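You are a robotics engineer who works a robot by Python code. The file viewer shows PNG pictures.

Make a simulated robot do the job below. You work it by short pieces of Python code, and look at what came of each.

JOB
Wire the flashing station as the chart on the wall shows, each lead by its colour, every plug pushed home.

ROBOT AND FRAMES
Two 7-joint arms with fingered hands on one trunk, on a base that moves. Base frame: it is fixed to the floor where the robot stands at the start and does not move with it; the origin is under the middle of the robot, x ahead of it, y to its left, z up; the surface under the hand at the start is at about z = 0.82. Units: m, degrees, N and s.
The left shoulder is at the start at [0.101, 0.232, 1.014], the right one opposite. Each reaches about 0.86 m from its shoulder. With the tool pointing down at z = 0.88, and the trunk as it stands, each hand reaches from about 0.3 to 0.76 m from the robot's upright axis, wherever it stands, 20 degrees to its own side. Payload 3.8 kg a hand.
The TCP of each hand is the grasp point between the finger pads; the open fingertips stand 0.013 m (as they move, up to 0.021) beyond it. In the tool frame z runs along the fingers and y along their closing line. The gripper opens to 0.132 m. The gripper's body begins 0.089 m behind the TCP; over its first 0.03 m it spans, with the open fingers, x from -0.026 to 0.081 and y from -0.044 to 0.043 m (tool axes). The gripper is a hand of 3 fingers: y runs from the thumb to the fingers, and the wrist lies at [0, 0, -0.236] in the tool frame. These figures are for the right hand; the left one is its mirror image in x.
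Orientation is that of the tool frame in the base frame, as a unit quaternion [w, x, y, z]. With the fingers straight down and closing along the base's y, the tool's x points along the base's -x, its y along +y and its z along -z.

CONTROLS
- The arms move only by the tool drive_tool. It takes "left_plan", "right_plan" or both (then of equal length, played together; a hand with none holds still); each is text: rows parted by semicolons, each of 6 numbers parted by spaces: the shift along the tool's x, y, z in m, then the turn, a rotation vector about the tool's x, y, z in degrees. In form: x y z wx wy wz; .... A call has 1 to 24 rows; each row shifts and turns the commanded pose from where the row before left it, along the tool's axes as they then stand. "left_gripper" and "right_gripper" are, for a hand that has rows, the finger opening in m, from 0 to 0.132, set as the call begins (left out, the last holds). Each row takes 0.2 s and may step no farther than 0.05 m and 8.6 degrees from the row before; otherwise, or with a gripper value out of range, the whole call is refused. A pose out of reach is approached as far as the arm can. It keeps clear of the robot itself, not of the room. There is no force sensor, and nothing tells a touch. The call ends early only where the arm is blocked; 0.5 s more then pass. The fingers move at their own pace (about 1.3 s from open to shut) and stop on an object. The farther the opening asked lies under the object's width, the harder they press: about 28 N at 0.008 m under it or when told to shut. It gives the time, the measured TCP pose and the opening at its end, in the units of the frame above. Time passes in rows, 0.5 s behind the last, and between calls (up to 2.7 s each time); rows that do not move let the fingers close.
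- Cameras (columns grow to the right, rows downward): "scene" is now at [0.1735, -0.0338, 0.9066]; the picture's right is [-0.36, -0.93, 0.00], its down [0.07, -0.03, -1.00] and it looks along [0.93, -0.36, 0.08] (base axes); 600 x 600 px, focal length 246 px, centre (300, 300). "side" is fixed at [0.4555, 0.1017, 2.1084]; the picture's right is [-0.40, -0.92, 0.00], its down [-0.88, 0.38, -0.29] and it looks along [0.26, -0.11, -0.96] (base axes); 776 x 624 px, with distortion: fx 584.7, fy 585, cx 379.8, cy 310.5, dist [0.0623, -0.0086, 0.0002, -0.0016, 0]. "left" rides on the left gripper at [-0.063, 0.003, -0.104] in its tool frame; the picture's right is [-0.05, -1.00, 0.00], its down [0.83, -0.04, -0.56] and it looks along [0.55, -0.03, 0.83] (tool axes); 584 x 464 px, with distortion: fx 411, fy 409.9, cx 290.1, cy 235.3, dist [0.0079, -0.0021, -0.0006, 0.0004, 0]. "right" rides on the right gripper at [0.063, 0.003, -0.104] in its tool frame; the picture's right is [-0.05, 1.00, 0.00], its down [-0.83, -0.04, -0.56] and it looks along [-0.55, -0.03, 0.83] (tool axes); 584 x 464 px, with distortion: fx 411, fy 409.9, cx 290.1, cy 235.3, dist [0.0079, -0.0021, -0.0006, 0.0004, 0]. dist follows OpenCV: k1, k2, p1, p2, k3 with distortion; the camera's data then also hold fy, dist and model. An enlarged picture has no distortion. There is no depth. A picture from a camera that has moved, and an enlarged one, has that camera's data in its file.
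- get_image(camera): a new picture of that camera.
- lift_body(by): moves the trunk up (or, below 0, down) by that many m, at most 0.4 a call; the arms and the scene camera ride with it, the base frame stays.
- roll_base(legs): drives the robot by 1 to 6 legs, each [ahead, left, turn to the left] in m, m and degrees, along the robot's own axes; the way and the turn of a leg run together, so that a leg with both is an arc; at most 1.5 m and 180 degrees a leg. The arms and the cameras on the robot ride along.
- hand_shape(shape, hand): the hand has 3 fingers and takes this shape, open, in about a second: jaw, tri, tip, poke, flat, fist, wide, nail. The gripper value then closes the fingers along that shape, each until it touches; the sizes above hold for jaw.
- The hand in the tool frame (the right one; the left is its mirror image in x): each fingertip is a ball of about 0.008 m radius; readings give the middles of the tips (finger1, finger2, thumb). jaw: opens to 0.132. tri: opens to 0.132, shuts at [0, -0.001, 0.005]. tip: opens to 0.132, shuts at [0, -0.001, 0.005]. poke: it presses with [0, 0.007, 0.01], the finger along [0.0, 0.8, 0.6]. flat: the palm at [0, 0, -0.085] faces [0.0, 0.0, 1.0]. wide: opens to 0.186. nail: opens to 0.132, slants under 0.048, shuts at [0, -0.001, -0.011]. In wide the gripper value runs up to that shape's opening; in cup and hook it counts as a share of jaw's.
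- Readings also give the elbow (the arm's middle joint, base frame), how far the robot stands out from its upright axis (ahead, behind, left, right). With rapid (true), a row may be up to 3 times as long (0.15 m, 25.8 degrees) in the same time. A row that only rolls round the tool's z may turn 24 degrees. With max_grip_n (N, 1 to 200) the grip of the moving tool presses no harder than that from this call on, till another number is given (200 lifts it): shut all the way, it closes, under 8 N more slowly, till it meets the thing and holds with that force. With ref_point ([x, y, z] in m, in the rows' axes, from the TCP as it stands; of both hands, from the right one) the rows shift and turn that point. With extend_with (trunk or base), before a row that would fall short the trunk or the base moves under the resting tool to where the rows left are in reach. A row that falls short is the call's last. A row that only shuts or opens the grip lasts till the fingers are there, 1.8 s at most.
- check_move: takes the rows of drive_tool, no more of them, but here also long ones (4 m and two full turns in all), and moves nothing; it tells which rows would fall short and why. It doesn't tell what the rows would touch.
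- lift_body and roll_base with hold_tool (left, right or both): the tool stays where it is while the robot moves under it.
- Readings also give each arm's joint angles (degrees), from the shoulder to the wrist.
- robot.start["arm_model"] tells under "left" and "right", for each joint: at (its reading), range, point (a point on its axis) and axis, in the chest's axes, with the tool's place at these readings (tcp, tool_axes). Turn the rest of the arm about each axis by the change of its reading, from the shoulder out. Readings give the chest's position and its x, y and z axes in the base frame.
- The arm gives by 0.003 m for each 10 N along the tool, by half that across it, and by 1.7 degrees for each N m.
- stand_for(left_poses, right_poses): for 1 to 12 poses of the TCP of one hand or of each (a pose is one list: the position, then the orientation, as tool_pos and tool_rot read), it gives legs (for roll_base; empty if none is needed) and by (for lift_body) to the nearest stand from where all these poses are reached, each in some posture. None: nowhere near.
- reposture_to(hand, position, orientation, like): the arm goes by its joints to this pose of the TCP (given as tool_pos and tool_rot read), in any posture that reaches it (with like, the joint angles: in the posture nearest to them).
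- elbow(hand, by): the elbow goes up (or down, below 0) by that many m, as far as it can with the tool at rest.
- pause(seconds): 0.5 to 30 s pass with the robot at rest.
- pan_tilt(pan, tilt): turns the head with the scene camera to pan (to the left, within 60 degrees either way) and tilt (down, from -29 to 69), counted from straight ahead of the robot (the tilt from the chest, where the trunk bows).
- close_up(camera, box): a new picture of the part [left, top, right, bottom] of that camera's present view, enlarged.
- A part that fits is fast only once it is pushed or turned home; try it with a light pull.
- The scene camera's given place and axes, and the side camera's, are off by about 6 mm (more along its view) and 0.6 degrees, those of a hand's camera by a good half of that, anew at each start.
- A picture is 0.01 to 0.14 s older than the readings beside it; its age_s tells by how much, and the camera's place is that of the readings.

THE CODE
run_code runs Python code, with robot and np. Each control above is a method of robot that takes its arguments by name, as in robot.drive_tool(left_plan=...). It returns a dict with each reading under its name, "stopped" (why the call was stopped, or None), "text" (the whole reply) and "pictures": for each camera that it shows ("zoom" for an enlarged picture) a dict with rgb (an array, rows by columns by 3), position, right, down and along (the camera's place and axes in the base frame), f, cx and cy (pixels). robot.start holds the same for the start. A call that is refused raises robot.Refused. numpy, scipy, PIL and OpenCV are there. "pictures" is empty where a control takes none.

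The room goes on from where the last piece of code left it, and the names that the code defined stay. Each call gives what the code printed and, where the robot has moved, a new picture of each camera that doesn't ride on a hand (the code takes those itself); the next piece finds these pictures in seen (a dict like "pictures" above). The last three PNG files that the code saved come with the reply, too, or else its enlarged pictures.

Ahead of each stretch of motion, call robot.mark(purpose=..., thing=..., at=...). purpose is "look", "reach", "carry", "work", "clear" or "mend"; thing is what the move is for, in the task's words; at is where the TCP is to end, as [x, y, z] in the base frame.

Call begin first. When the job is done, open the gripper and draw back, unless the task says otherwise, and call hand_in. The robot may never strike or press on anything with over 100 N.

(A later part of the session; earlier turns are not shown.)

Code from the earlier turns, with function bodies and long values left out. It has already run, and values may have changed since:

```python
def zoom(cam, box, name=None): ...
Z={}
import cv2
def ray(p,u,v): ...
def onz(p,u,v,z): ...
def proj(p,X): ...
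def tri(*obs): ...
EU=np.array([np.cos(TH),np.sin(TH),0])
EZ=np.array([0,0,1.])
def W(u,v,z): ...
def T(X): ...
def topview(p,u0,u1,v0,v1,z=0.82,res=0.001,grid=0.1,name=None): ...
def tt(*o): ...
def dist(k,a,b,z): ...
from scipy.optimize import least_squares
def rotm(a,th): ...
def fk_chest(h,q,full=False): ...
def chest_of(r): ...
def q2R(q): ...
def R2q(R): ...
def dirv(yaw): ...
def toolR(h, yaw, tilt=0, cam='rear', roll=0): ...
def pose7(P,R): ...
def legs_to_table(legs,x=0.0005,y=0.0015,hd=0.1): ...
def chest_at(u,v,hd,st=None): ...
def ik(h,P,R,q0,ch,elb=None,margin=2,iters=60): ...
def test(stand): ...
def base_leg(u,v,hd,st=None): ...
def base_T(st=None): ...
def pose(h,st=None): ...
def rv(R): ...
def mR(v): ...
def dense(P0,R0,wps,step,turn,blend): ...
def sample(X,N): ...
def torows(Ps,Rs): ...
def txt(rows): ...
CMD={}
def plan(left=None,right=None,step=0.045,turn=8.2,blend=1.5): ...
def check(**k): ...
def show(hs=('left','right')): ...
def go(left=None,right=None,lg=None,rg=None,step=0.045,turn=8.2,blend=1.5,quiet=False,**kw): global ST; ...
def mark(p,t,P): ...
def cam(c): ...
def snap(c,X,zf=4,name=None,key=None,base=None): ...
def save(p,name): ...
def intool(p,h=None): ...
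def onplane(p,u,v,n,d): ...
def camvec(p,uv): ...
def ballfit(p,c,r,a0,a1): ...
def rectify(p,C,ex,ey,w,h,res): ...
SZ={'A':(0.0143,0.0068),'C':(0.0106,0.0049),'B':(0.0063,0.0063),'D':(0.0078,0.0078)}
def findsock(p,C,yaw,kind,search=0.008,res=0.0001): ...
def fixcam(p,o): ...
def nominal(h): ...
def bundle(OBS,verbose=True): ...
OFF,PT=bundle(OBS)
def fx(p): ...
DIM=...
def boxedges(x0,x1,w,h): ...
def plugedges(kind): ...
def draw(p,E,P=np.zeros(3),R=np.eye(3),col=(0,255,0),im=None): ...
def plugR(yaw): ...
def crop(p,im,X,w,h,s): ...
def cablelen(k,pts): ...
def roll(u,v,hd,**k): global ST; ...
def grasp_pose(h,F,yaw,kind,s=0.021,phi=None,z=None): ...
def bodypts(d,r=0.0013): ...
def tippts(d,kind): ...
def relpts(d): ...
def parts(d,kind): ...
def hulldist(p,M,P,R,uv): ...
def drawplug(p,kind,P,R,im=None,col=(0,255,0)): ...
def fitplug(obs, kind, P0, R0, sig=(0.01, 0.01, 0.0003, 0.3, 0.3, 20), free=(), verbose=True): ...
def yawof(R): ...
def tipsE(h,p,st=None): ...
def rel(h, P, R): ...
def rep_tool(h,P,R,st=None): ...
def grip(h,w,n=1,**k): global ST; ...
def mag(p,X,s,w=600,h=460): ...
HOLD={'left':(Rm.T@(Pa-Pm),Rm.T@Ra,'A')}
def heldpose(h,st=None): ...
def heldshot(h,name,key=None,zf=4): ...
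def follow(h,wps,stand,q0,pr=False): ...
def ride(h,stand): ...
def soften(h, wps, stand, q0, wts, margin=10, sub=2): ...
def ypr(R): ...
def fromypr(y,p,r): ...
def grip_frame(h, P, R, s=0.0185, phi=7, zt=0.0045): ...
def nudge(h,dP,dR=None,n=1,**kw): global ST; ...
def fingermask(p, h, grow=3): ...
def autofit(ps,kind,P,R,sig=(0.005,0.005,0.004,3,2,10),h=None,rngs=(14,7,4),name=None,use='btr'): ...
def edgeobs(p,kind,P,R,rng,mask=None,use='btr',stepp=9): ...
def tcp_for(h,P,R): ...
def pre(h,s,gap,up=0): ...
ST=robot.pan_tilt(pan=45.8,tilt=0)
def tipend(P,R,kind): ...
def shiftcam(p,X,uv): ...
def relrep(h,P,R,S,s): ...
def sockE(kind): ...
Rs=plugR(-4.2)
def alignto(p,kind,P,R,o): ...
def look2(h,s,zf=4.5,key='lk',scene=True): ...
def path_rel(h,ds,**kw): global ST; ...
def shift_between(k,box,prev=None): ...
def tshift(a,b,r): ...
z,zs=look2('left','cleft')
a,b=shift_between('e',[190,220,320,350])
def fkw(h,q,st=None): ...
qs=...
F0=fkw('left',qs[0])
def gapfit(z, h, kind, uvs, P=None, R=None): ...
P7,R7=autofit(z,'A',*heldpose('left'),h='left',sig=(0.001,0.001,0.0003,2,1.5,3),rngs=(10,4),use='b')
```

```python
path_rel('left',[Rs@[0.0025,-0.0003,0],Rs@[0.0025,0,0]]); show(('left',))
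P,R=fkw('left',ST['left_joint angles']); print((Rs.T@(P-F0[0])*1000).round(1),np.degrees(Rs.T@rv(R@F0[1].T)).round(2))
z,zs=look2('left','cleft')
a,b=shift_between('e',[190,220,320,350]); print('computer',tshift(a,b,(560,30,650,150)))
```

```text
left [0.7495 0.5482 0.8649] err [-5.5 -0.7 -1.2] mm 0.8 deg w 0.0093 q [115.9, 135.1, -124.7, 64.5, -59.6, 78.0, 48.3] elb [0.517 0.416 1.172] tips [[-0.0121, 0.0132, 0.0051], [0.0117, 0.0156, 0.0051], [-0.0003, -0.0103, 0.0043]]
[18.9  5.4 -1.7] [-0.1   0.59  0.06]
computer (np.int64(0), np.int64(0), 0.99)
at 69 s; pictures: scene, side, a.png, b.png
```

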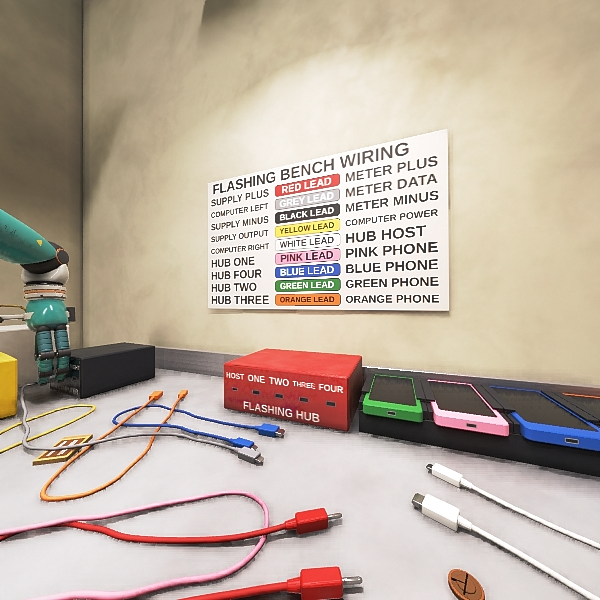

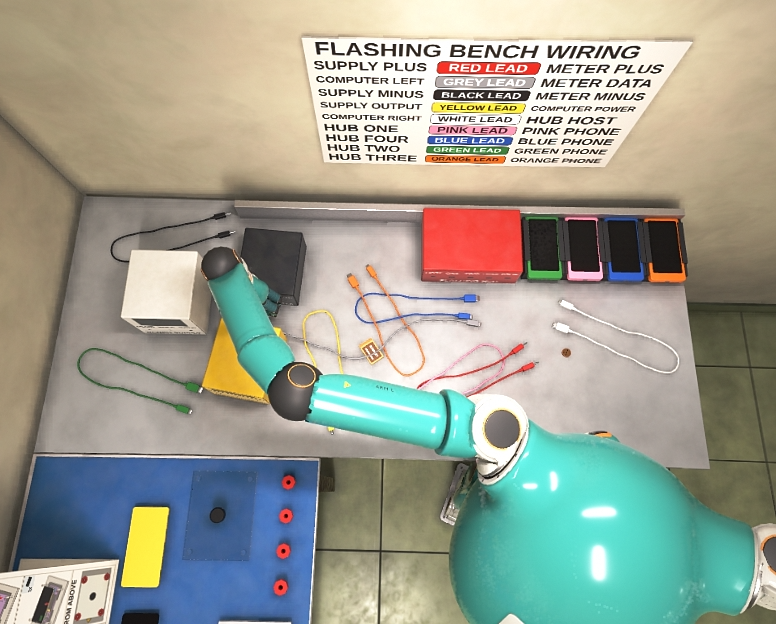

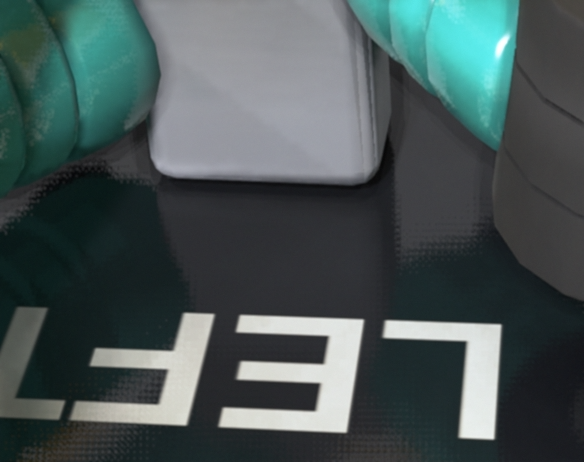

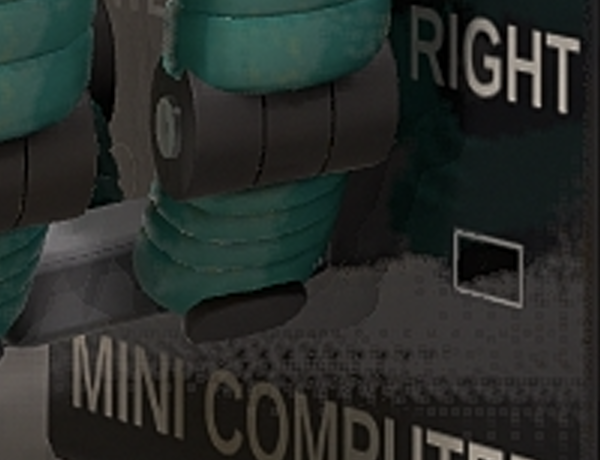

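```python
def tmatch(a,b,r):
    x0,y0,x1,y1=r; A=a['rgb'].astype(np.float32).max(2); B=b['rgb'].astype(np.float32).max(2)
    m=cv2.matchTemplate(B,A[y0:y1,x0:x1],cv2.TM_CCOEFF_NORMED); j,i=np.unravel_index(m.argmax(),m.shape)
    return np.array([i-x0-(b['cx']-a['cx']),j-y0-(b['cy']-a['cy'])]).round(1),round(float(m.max()),2)
z0=z
path_rel('left',[Rs@[0.002,0,0]]); show(('left',)); z1,_=look2('left','cleft',scene=False); save(z1,'c.png')
print('press: text',tmatch(z0,z1,(220,305,380,440)),'plug',tmatch(z0,z1,(140,120,395,190)))
path_rel('left',[Rs@[-0.005,0,0],Rs@[-0.0045,0,0]]); show(('left',)); z2,zs=look2('left','cleft')
print('pull: text',tmatch(z1,z2,(220,305,380,430)),'plug',tmatch(z1,z2,(140,120,395,190)))
a,b=shift_between('e',[190,220,320,350]); print('computer',tshift(a,b,(560,30,650,150)))
```

```text
left [0.7497 0.5482 0.8651] err [-7.3 -0.6 -1. ] mm 0.9 deg w 0.0093 q [115.9, 134.9, -124.8, 64.4, -59.6, 78.1, 48.3] elb [0.517 0.416 1.172] tips [[-0.0121, 0.0132, 0.0051], [0.0117, 0.0156, 0.0051], [-0.0003, -0.0103, 0.0043]]
press: text (array([ 0., -5.]), 1.0) plug (array([ 1., -3.]), 1.0)
left [0.749  0.5489 0.8669] err [ 1.5 -0.6  0.8] mm 0.2 deg w 0.0089 q [114.8, 136.3, -123.5, 66.1, -59.8, 77.4, 48.5] elb [0.51  0.417 1.176] tips [[-0.0121, 0.0132, 0.0051], [0.0117, 0.0156, 0.0051], [-0.0003, -0.0103, 0.0043]]
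pull: text (array([11.,  2.]), 1.0) plug (array([8., 5.]), 0.97)
computer (np.int64(0), np.int64(0), 0.99)
at 70 s; pictures: scene, side, c.png, a.png, b.png
```

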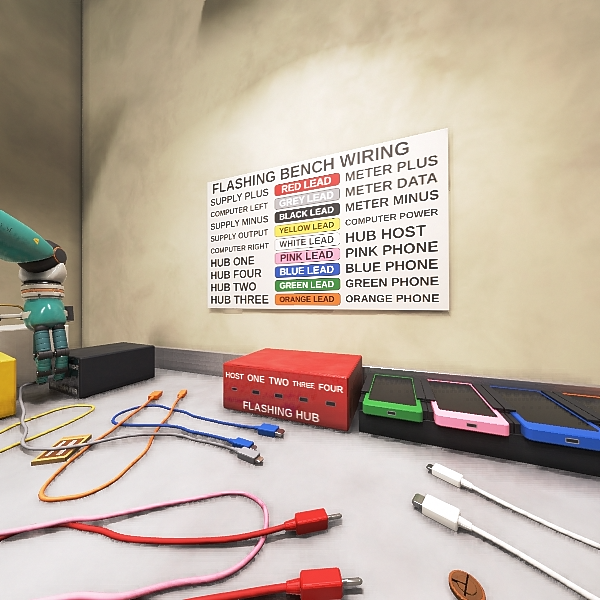

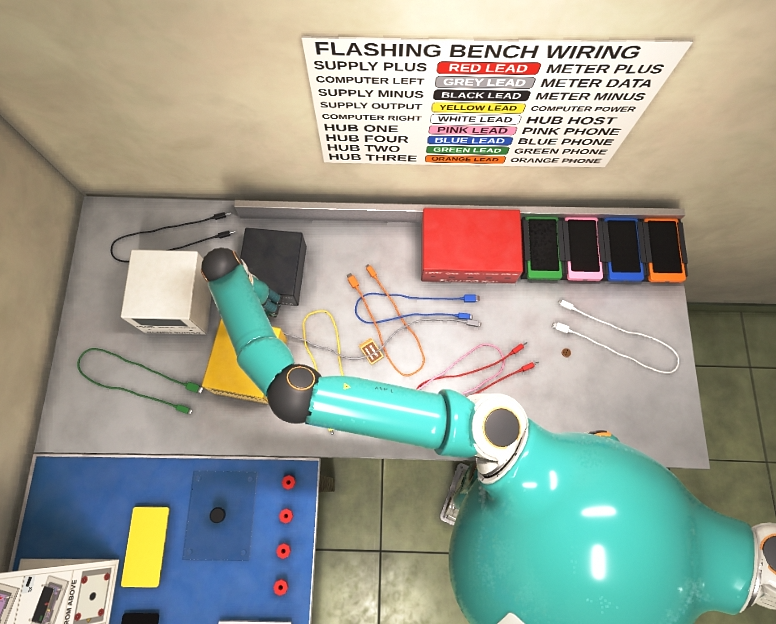

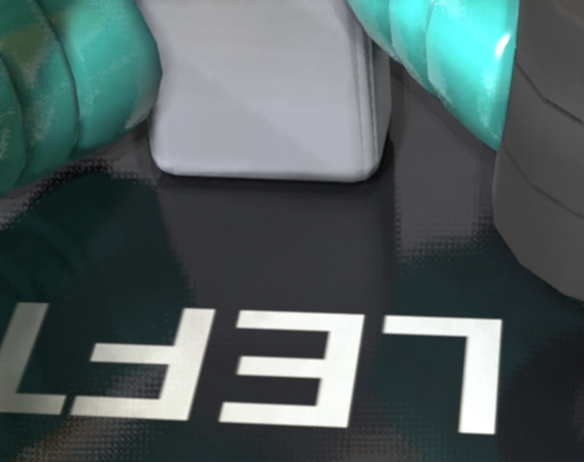

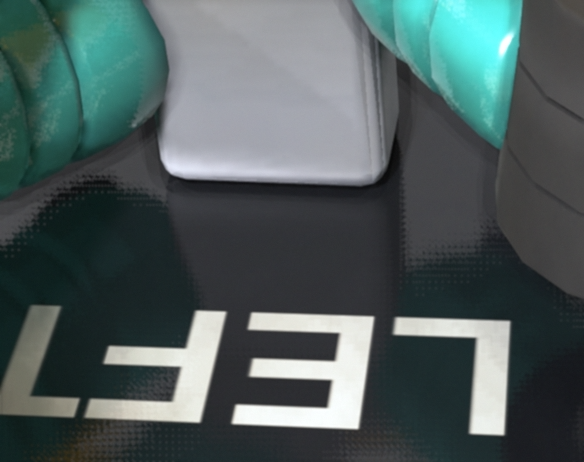

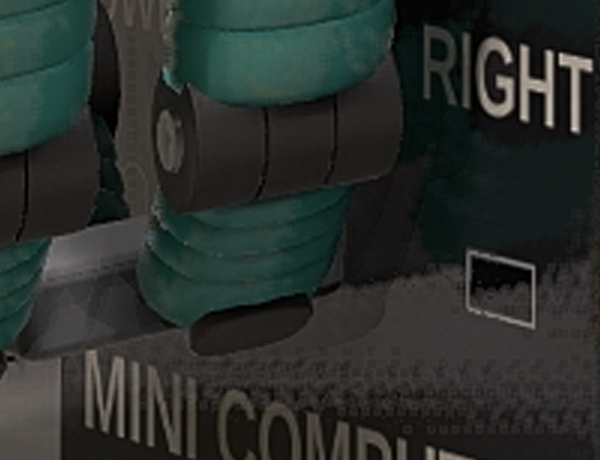

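```python
HOLD.pop('left'); Pc,Rc=CMD['left']
mark('clear','grey lead, large plug',Pc+[0,0,0.10])
grip('left',0.027,n=1)
go(left=[(Pc+[0,0,0.03]-0.002*dirv(-4),Rc,0.025),(Pc+[0,0,0.11]-0.004*dirv(-4),Rc)],blend=1)
Z['x1b']=dict(zoom('side',[335,255,465,385]),cam='side'); print('battery',tshift(Z['x1'],Z['x1b'],(185,395,315,535)))
snap('side',(425,335),4.5,'a.png','q1'); snap('scene',(235,450),5,'b.png','q2'); snap('scene',(65,400),4,'c.png','q3');
```

```text
left [0.7483 0.548  0.8659] err [ 0.8 -1.5 -0.2] mm 0.2 deg w 0.0283 q [114.8, 136.3, -123.5, 66.2, -59.8, 77.5, 48.5] elb [0.507 0.415 1.175] tips [[-0.012, 0.0221, 0.0052], [0.012, 0.0217, 0.0047], [-0.0004, -0.0228, 0.0037]]
rows 5 clock 72.4
left [0.742  0.5518 0.9754] err [-1.5  2.  -0.7] mm 0.2 deg w 0.0268 q [105.6, 138.5, -101.1, 63.2, -62.9, 93.2, 49.6] elb [0.498 0.411 1.201] tips [[-0.012, 0.0221, 0.0052], [0.012, 0.0217, 0.0047], [-0.0004, -0.0228, 0.0037]]
battery (np.int64(0), np.int64(0), 0.82)
at 72 s; pictures: scene, side, a.png, b.png, c.png
```

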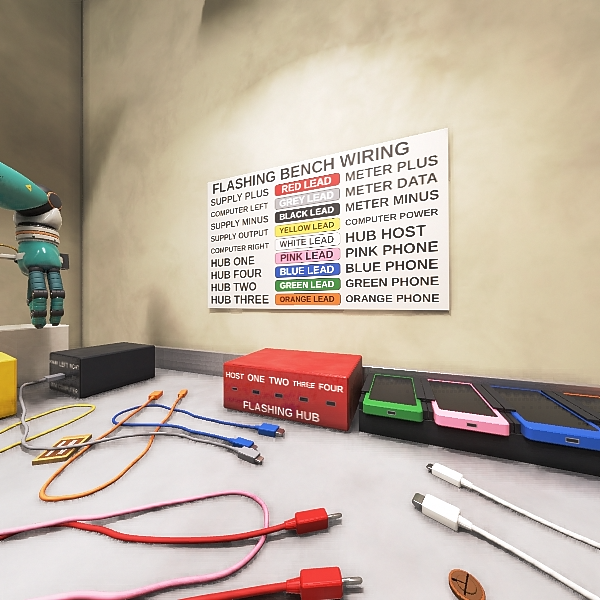

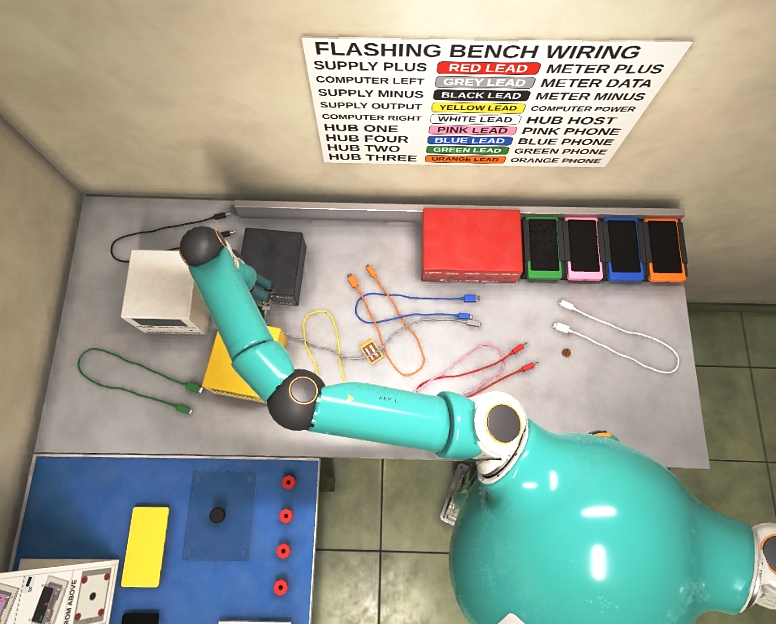

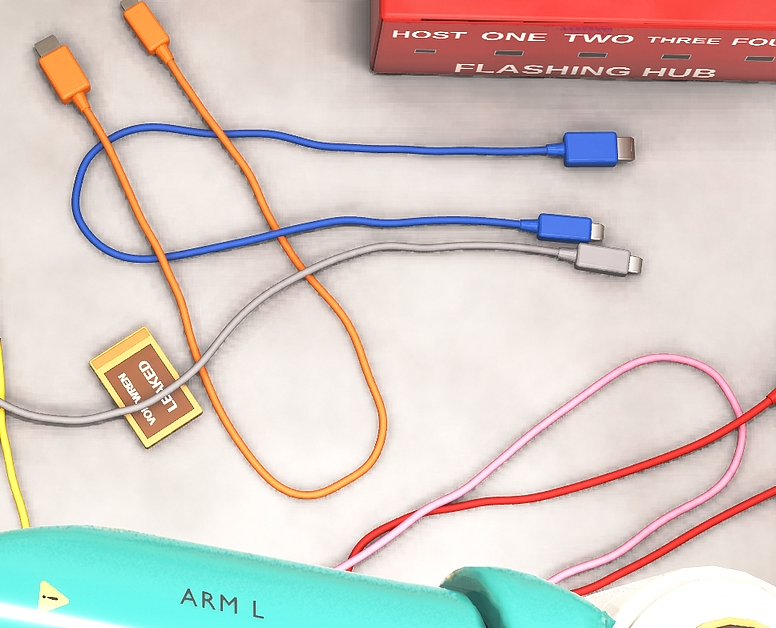

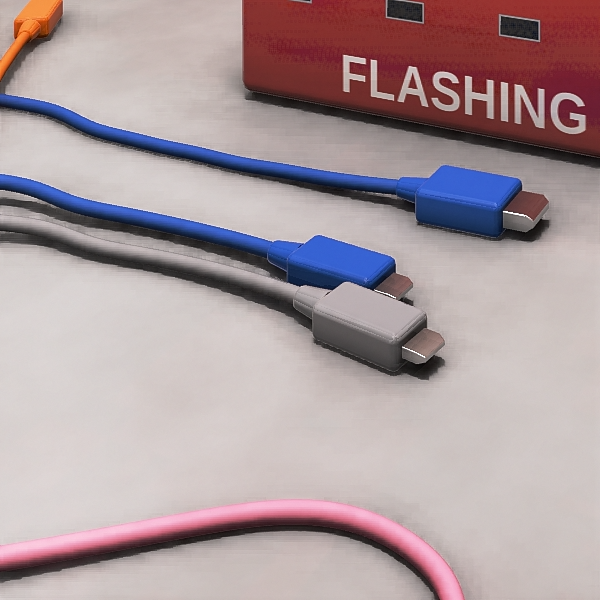

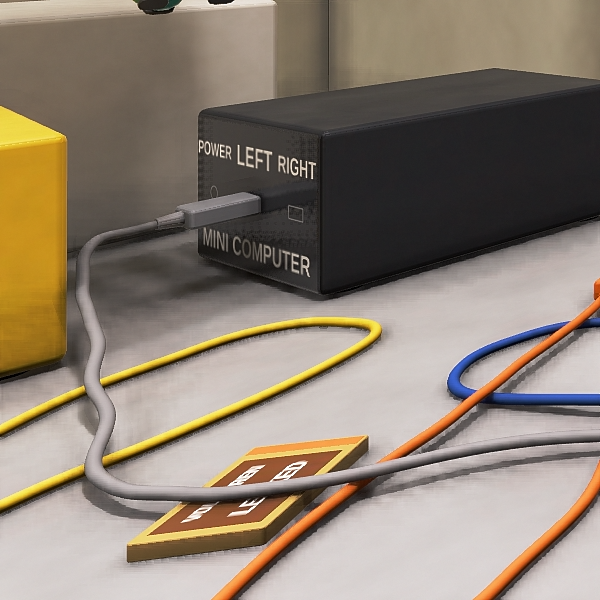

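```python
ZT=0.8205
def ontable(p,front,rear,kind,z=None):
    z=ZT if z is None else z; H=DIM[kind]['H']; a=onz(p,*front,z+H); b=onz(p,*rear,z+H); d=T(a-b); a[2]=z+H/2
    return a,plugR(np.degrees(np.arctan2(d[1],d[0])))
q1=fx(Z['q1']); P,R=ontable(q1,(630,262),(579,257),'C')
P,R=autofit([mag(q1,P,3,400,300),mag(fx(Z['q2']),P,1.3,400,300)],'C',P,R,sig=(0.005,0.005,0.002,1,1,10),rngs=(10,6,4),name='a.png'); print(T(P),ypr(R))
TG=(P,plugR(ypr(R)[0]))
def table_grip(h,P,R,s=0.0185,phi=6,tilt=2,press=0.0,zt=None):
    # grip of a plug that lies flat: fingertips on the surface, pressed in by `press`
    H=P[2]-(ZT if zt is None else zt)
    return grip_frame(h,P,R@rotm([0,1,0],-np.radians(tilt)),s,phi,zt=0.013-H-press+0.012*np.sin(np.radians(tilt))-s*np.sin(np.radians(tilt))*0) 
def table_grip(h,P,R,s=0.0185,phi=6,tilt=2,press=0.0,zt=None):
    sg=1 if h=='right' else -1; zt=ZT if zt is None else zt; yaw=ypr(R)[0]; f=dirv(yaw); l=np.cross(EZ,f)
    Rh=toolR(h,yaw+sg*phi,tilt); ball=np.array(P)-s*f-sg*0.0003*l; ball[2]=zt+0.008+0.012*np.sin(np.radians(tilt))-press
    return ball-0.005*Rh[:,2],Rh
Pg,Rg=table_grip('left',*TG); f=TG[1][:,0]
mark('reach','grey lead, small plug',Pg)
Lw=[(W(0.76,0.30,0.99),toolR('left',-55)),(Pg+0.013*f+[0,0,0.08],Rg),(Pg+0.013*f+[0,0,0.03],Rg)]
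r=check(left=Lw+[(Pg,Rg)])
if 'every row is in reach' in r['text']:
    go(left=Lw,lg=0.024)
    z=fx(snap('left',P-0.012*f,3,key='l15')); save(z,'b.png'); P8,R8=autofit(z,'C',*TG,h='left',sig=(0.004,0.004,0.002,1,1,6),rngs=(24,12,5),name='c.png'); rep_tool('left',P8,R8); print(T(P8))
```

```text
auto dx [-0.55 -0.14  1.92] [ 0.3  0.  -2.1] sd [0.11 0.14 0.15] [0.9 0.6 0.5] n 131 in 84
[0.73   0.0661 0.8269] [-96.7383   0.0428   0.2712]
N 15 every row is in reach
left fingertips at the last pose, as now bent (base frame): [[0.691, -0.209, 0.828], [0.676, -0.228, 0.829], [0.719, -0.246, 0.83]]
rows 15 clock 75.8
left [0.7347 0.0702 0.8643] err [ 3.7 -1.5  0.4] mm 0.2 deg w 0.0239 q [96.5, 107.6, -80.5, 141.2, -85.9, 70.5, 68.1] elb [0.66  0.351 1.186] tips [[-0.0121, 0.019, 0.0046], [0.012, 0.0205, 0.0047], [0.0002, -0.0208, 0.0038]]
auto dx [-2.63  1.52  0.47] [-0.   0.6 -2. ] sd [0.29 0.08 0.57] [0.8 0.8 0.2] n 105 in 94
in hand: front face fwd/left/up mm [  1.07  -2.59 -36.96] yaw/pitch(down+)/roll [ 4.   2.5 -0.1]
[0.7318 0.0685 0.8274]
at 76 s; pictures: scene, side, a.png, b.png, c.png
```

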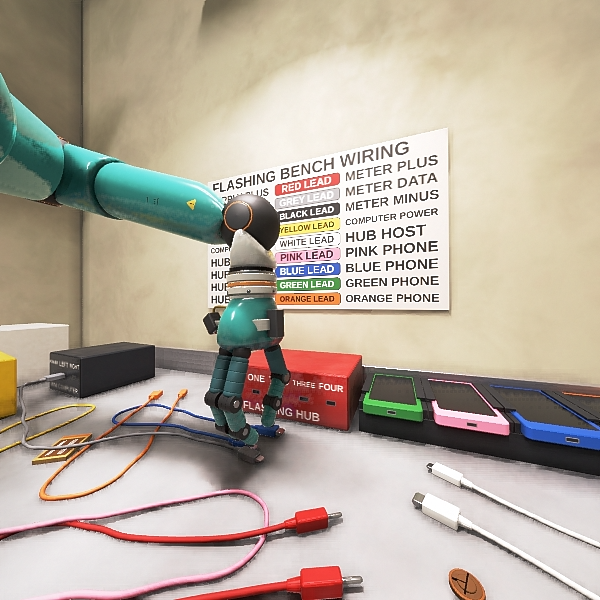

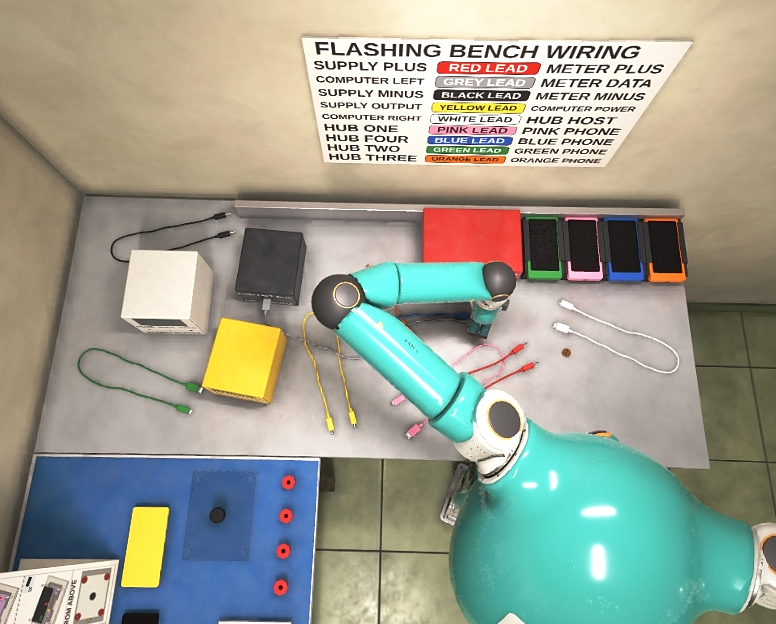

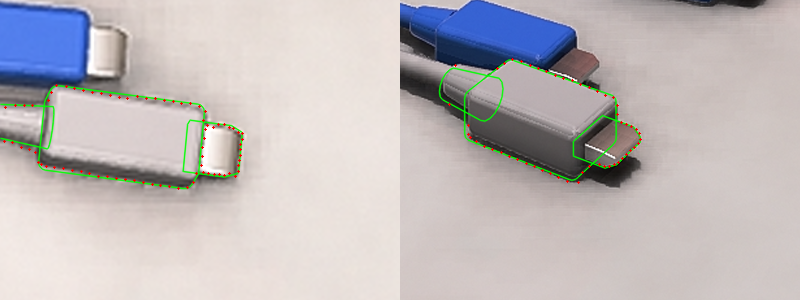

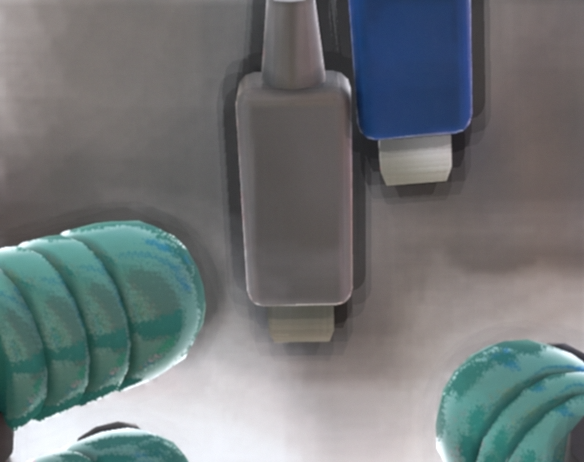

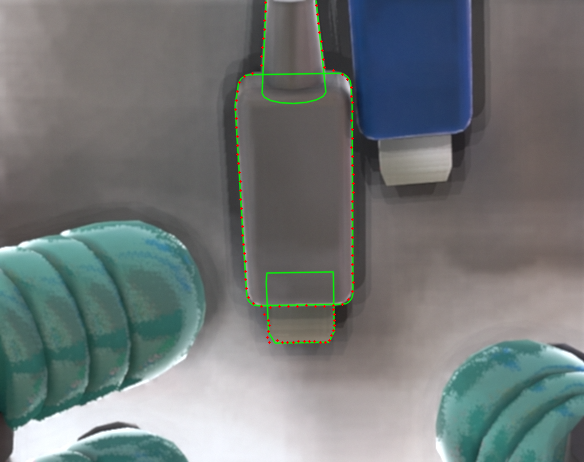

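```python
def goto_rel(h,wps,**k):
    return go(**{h:[(*rel(h,w[0],w[1]),*w[2:]) for w in wps]},**k)
R8=plugR(ypr(R8)[0]); zt=P8[2]-0.0045; print(zt); f=R8[:,0]; l=R8[:,1]
Pg,Rg=table_grip('left',P8,R8,zt=zt,press=0.0015)
goto_rel('left',[(Pg+0.0135*f-0.003*l+[0,0,0.012],Rg,0.02),(Pg+0.0135*f-0.003*l+[0,0,0.003],Rg,0.009),(Pg-0.003*l+[0,0,0.003],Rg,0.007),(Pg,Rg,0.004)],blend=0.5)
z=fx(snap('left',(290,225),2.7,'a.png',key='l16')); P9,R9=autofit(z,'C',P8,R8,h='left',sig=(0.004,0.004,0.003,1,1,6),rngs=(24,12,5),name='b.png'); rep_tool('left',P9,R9); print(T(P9))
zs=mag(fx(snap('scene',Pg,6,key='q4')),Pg,1.3); save(zs,'c.png')
```

```text
0.822888405150932
rows 6 clock 77.4
left [0.7318 0.087  0.8336] err [ 0.6 -1.4 -0.8] mm 0.1 deg w 0.024 q [91.4, 109.0, -83.1, 140.9, -90.4, 65.4, 63.6] elb [0.655 0.36  1.185] tips [[-0.0121, 0.0203, 0.0048], [0.012, 0.0205, 0.0047], [-0.0003, -0.0198, 0.0048]]
auto dx [-0.07 -0.67 -1.85] [0.1 0.3 0.3] sd [0.4  0.08 0.51] [0.8 0.7 0.2] n 95 in 81
in hand: front face fwd/left/up mm [17.51  4.06 -8.71] yaw/pitch(down+)/roll [6.3 2.4 0.6]
[0.7312 0.0687 0.8255]
at 77 s; pictures: scene, side, a.png, b.png, c.png
```

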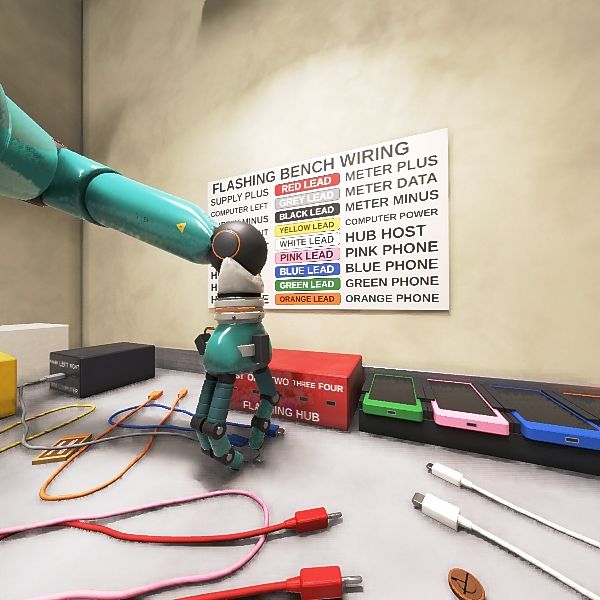

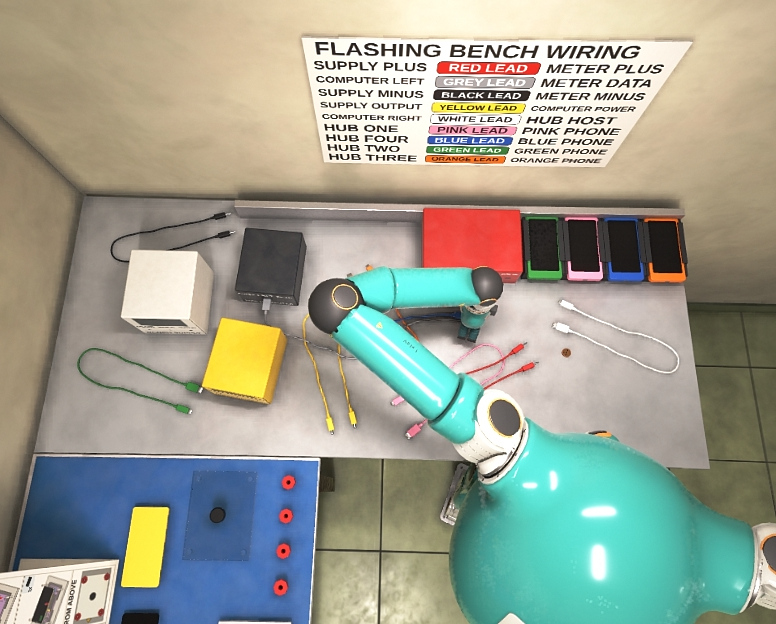

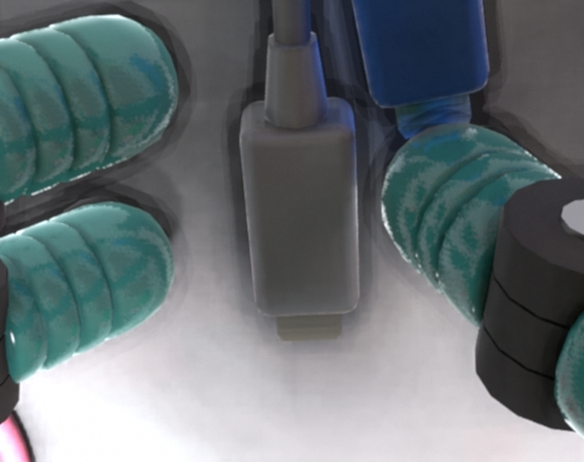

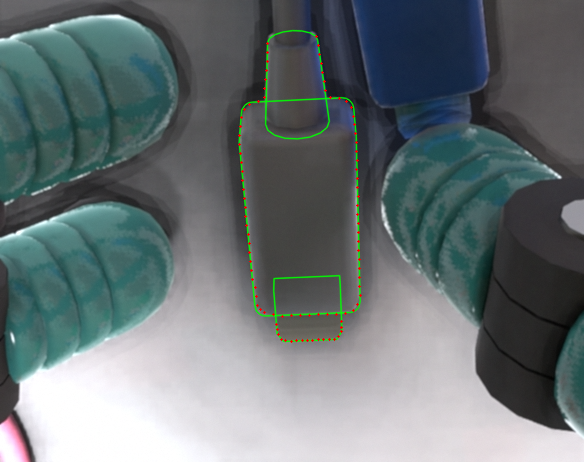

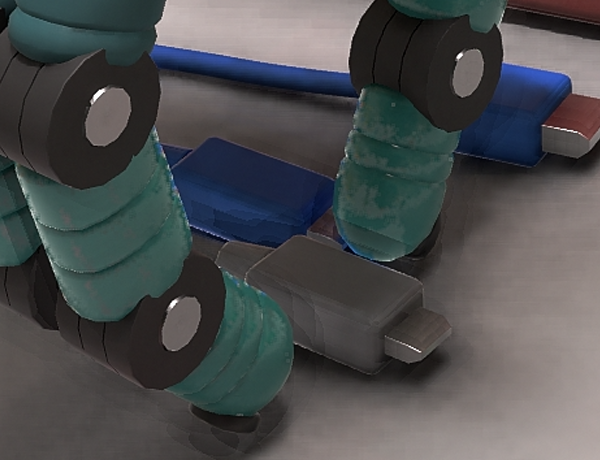

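```python
Pm,Rm=pose('left'); HOLD['left']=(np.array([0.0187,-0.002,0.0075]),Rm.T@R9,'C')
path_rel('left',[-0.0012*f+0.002*l,np.array([0,0,-0.0018])]+[np.zeros(3)]*0)
def track(h,name=None,key=None,sig=(0.003,0.003,0.003,8,6,8),rngs=(24,12,5),zf=3.6,upd=True):
    P,R=heldpose(h); b=fx(cam(h)); z=fx(snap(h,proj(b,P-0.010*R[:,0]),zf,key=key)); P,R=autofit(z,HOLD[h][2],P,R,h=h,sig=sig,rngs=rngs,name=name); p,r=rep_tool(h,P,R)
    if upd: HOLD[h]=(p,r,HOLD[h][2])
    return z
show(('left',)); track('left',sig=(0.003,0.003,0.003,1,1,4))
grip('left',0.0,n=5,max_grip_n=15); track('left','a.png','l17')
mark('carry','grey lead, small plug',PT['mdata'])
path_rel('left',[np.array([0,0,0.004]),np.array([0,0,0.008]),np.array([0,0,0.008])]); show(('left',)); z=track('left','b.png','l18')
P,R=heldpose('left'); zs=mag(fx(snap('scene',P,6,key='q5')),P,1.5); save(zs,'c.png')
```

```text
left [0.7333 0.0876 0.8354] err [-0.1 -1.7  2.8] mm 0.1 deg w 0.0253 q [91.3, 108.9, -83.1, 140.5, -90.2, 65.5, 63.3] elb [0.655 0.36  1.185] tips [[-0.0121, 0.0203, 0.0048], [0.012, 0.0205, 0.0047], [0.0, -0.0202, 0.0042]]
auto dx [ 0.14  0.7  -1.28] [-0.2  0.4 -0. ] sd [0.3  0.06 0.37] [0.7 0.5 0.2] n 119 in 101
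in hand: front face fwd/left/up mm [18.7   2.72 -8.78] yaw/pitch(down+)/roll [6.3 2.8 0.4]
left [0.7338 0.0872 0.8343] err [ 0.4 -2.1  1.7] mm 0.1 deg w 0.0091 q [91.3, 108.9, -83.1, 140.5, -90.4, 65.5, 63.4] elb [0.655 0.36  1.185] tips [[-0.0117, 0.0099, 0.0048], [0.012, 0.011, 0.0051], [0.0, -0.0139, 0.0047]]
auto dx [0.42 0.4  0.24] [-0.5  0.7  2.2] sd [0.5  0.07 0.59] [1.2 0.7 0.2] n 73 in 61
in hand: front face fwd/left/up mm [19.09  3.16 -8.56] yaw/pitch(down+)/roll [8.6 3.5 0. ]
left [0.734  0.0883 0.8527] err [ 0.7 -1.   0.1] mm 0.1 deg w 0.0048 q [93.0, 110.7, -81.0, 140.8, -86.7, 67.7, 61.8] elb [0.645 0.365 1.189] tips [[-0.0126, 0.0069, 0.0042], [0.0121, 0.0093, 0.0049], [0.0, -0.0059, 0.0013]]
auto dx [-1.03 -1.44  1.34] [ 6.3  2.3 -2.7] sd [0.84 0.25 1.02] [2.8 1.3 0.5] n 35 in 18
in hand: front face fwd/left/up mm [18.36  1.6  -7.16] yaw/pitch(down+)/roll [5.9 6.  6.1]
at 81 s; pictures: scene, side, a.png, b.png, c.png
```

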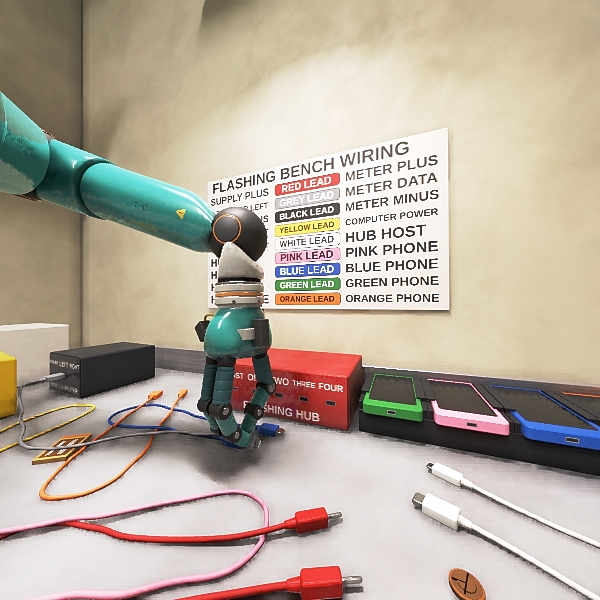

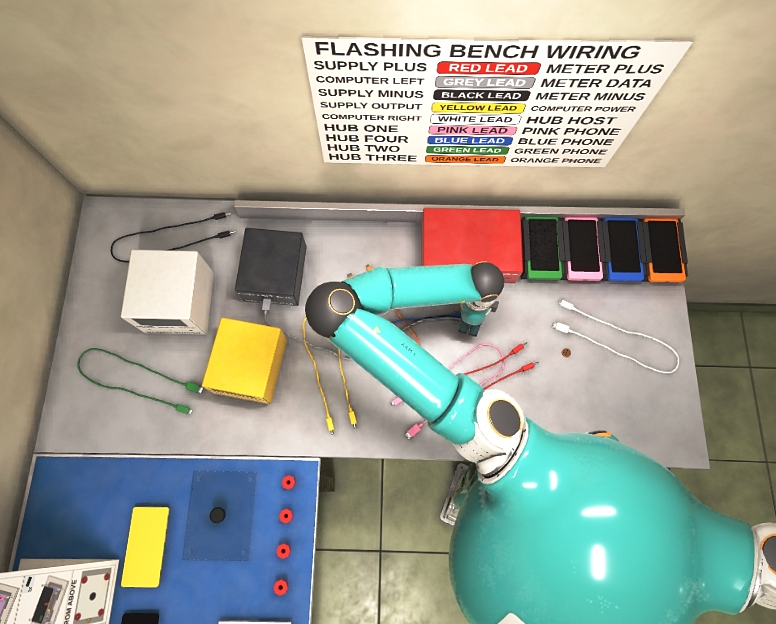

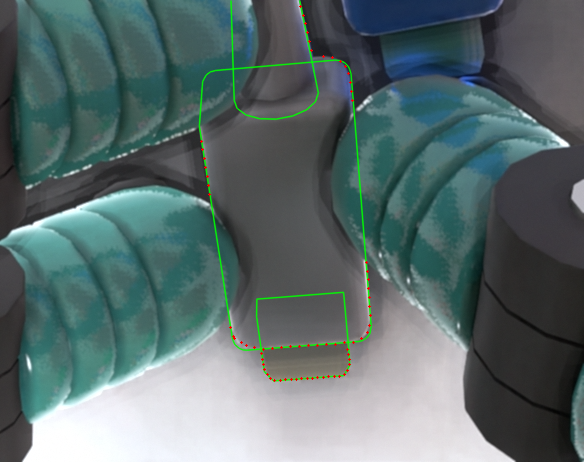

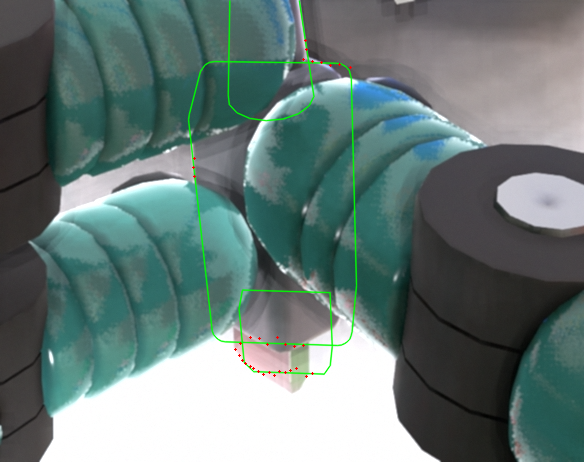

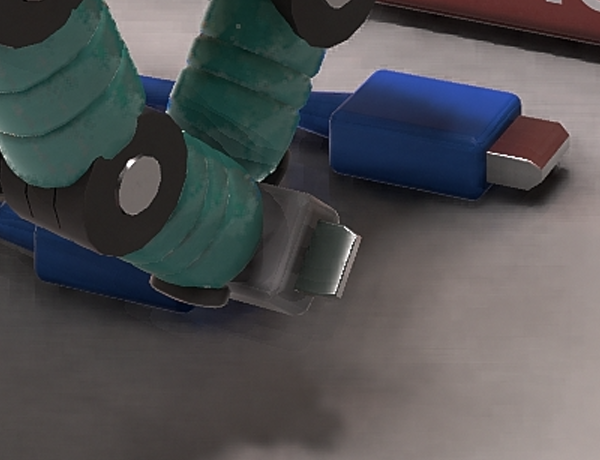

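```python
mark('mend','grey lead, small plug',Pg-0.012*l)
path_rel('left',[-0.008*l+[0,0,-0.006],-0.004*l+[0,0,-0.006],np.array([0,0,-0.003])])
grip('left',0.024,n=2)
z=fx(snap('left',(290,225),2.7,'a.png',key='l19'))
Pm,Rm=pose('left'); zs=mag(fx(snap('scene',Pm,6,key='q6')),Pm,1.3); save(zs,'b.png')
```

```text
left [0.7227 0.093  0.8369] err [ 1.2  1.9 -0.7] mm 0.2 deg w 0.0252 q [90.5, 110.5, -82.3, 142.9, -90.5, 65.2, 64.2] elb [0.646 0.364 1.189] tips [[-0.0116, 0.0187, 0.005], [0.0124, 0.0202, 0.0051], [-0.0003, -0.0221, 0.0039]]
at 83 s; pictures: scene, side, a.png, b.png
```

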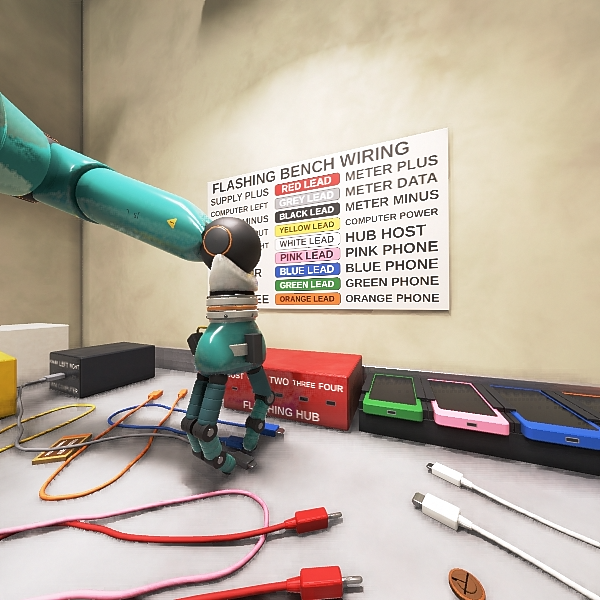

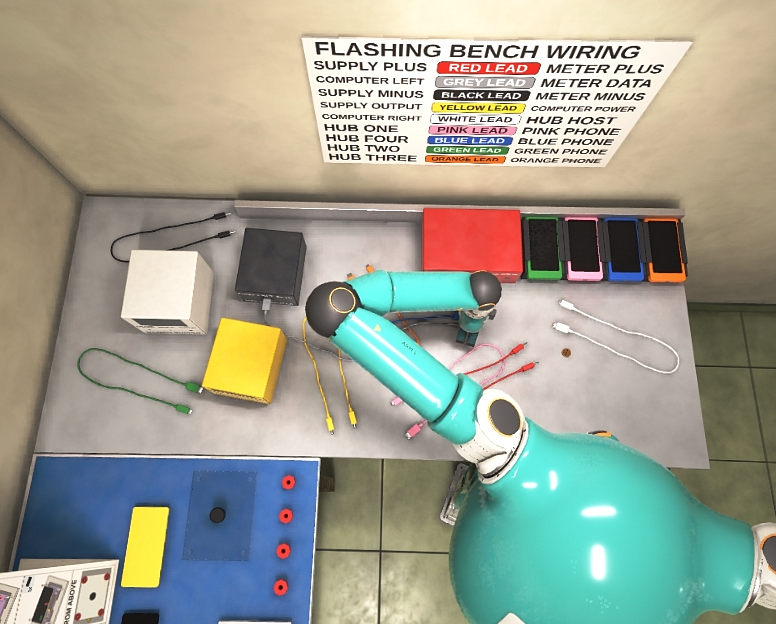

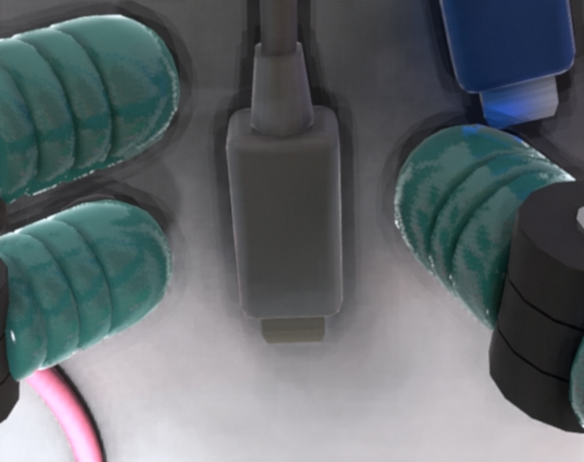

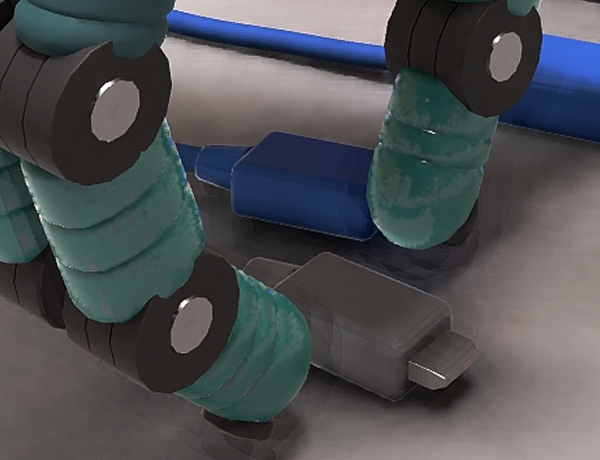

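```python
HOLD['left']=(np.array([0.019,-0.001,0.011]),HOLD['left'][1]@rotm([1,0,0],np.radians(-6))@rotm([0,1,0],np.radians(-3.5)),'C')
track('left',sig=(0.004,0.004,0.004,1.5,1.5,6),rngs=(30,14,5))
P9,R9=heldpose('left'); R9=plugR(ypr(R9)[0]); print(T(P9))
Pg,Rg=table_grip('left',P9,R9,zt=P9[2]-0.0045,press=0.0015,tilt=1,s=0.0187); Pm,Rm=pose('left'); print((T(Pg-Pm)*1000).round(1))
d=Pg-Pm
nudge('left',d*[1,1,0]+[0,0,d[2]*0.3],Rg@Rm.T); path_rel('left',[np.array([0,0,d[2]*0.7])]+[np.zeros(3)]*0)
HOLD['left']=(Rg.T@(P9-Pg)+[0,0,0.001],Rg.T@R9,'C')
track('left',sig=(0.003,0.003,0.003,1,1,4))
grip('left',0.0,n=7,max_grip_n=4); track('left','a.png','l20')
```

```text
auto dx [ 1.02  1.14 -0.06] [ 0.1  0.4 -0.3] sd [0.31 0.06 0.38] [0.8 0.6 0.1] n 121 in 105
in hand: front face fwd/left/up mm [ 19.89   2.23 -11.1 ] yaw/pitch(down+)/roll [5.6 2.9 0.2]
[0.7197 0.0728 0.8266]
[ 0.3 -1.7 -3.1]
auto dx [-0.91 -0.14  0.37] [-0.3 -0.8 -0.4] sd [0.28 0.07 0.37] [0.8 0.8 0.2] n 121 in 88
in hand: front face fwd/left/up mm [17.7   1.42 -8.15] yaw/pitch(down+)/roll [ 5.6  0.2 -0.2]
left [0.724  0.0874 0.8342] err [ 2.3 -2.1 -0.3] mm 0.4 deg w 0.0097 q [90.4, 108.7, -81.9, 143.2, -92.3, 66.8, 66.9] elb [0.657 0.363 1.186] tips [[-0.012, 0.0125, 0.0049], [0.0124, 0.0113, 0.005], [0.0002, -0.0143, 0.0045]]
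auto dx [ 0.42  1.63 -0.16] [-0.8  2.4  4.3] sd [0.43 0.09 0.56] [1.3 0.7 0.2] n 81 in 60
in hand: front face fwd/left/up mm [17.95  3.08 -8.32] yaw/pitch(down+)/roll [10.   2.6 -0.9]
at 86 s; pictures: scene, side, a.png
```

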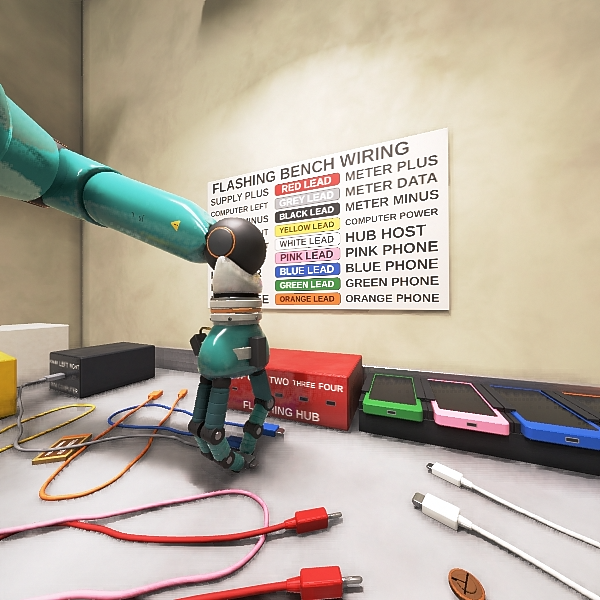

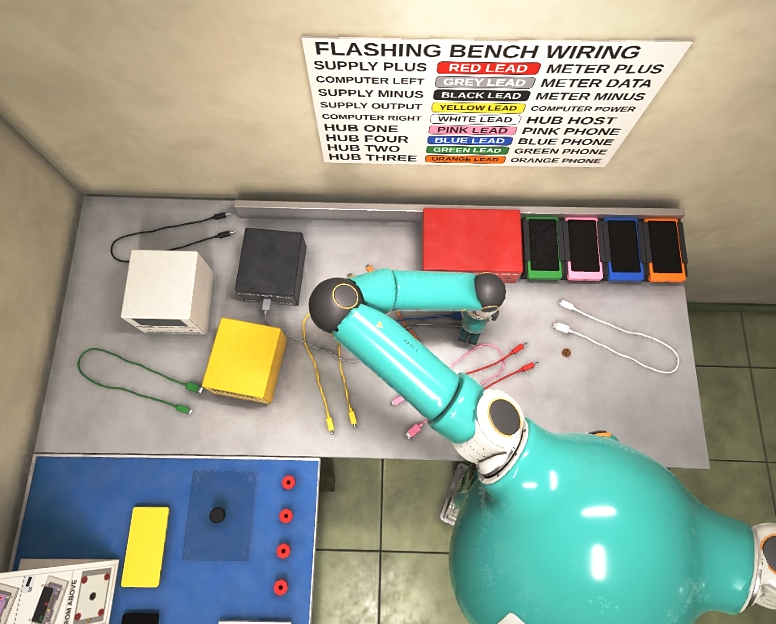

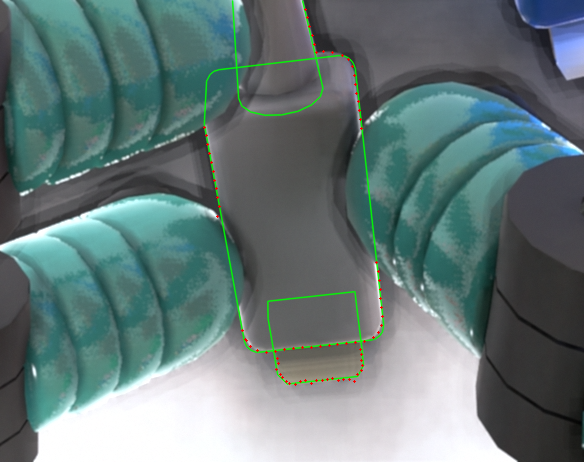

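```python
mark('carry','grey lead, small plug',PT['mdata'])
path_rel('left',[np.array([0,0,0.005]),np.array([0,0,0.008])+0.001*EU,np.array([0,0,0.008])+0.002*EU]); show(('left',)); z=track('left','b.png','l21')
P,R=heldpose('left'); zs=mag(fx(snap('scene',P,6,key='q7')),P,1.5); save(zs,'c.png')
```

```text
left [0.7279 0.0898 0.8554] err [ 3.1  0.4 -0.1] mm 0.4 deg w 0.0097 q [92.5, 110.6, -79.5, 142.7, -87.5, 69.4, 64.3] elb [0.646 0.365 1.193] tips [[-0.012, 0.0125, 0.0049], [0.0124, 0.0113, 0.005], [0.0002, -0.0143, 0.0045]]
auto dx [ 0.81 -0.02 -0.89] [-0.2 -1.7  0.4] sd [0.52 0.07 0.61] [1.2 0.8 0.2] n 81 in 60
in hand: front face fwd/left/up mm [18.72  3.18 -9.24] yaw/pitch(down+)/roll [10.4  0.9 -1.2]
at 87 s; pictures: scene, side, b.png, c.png
```

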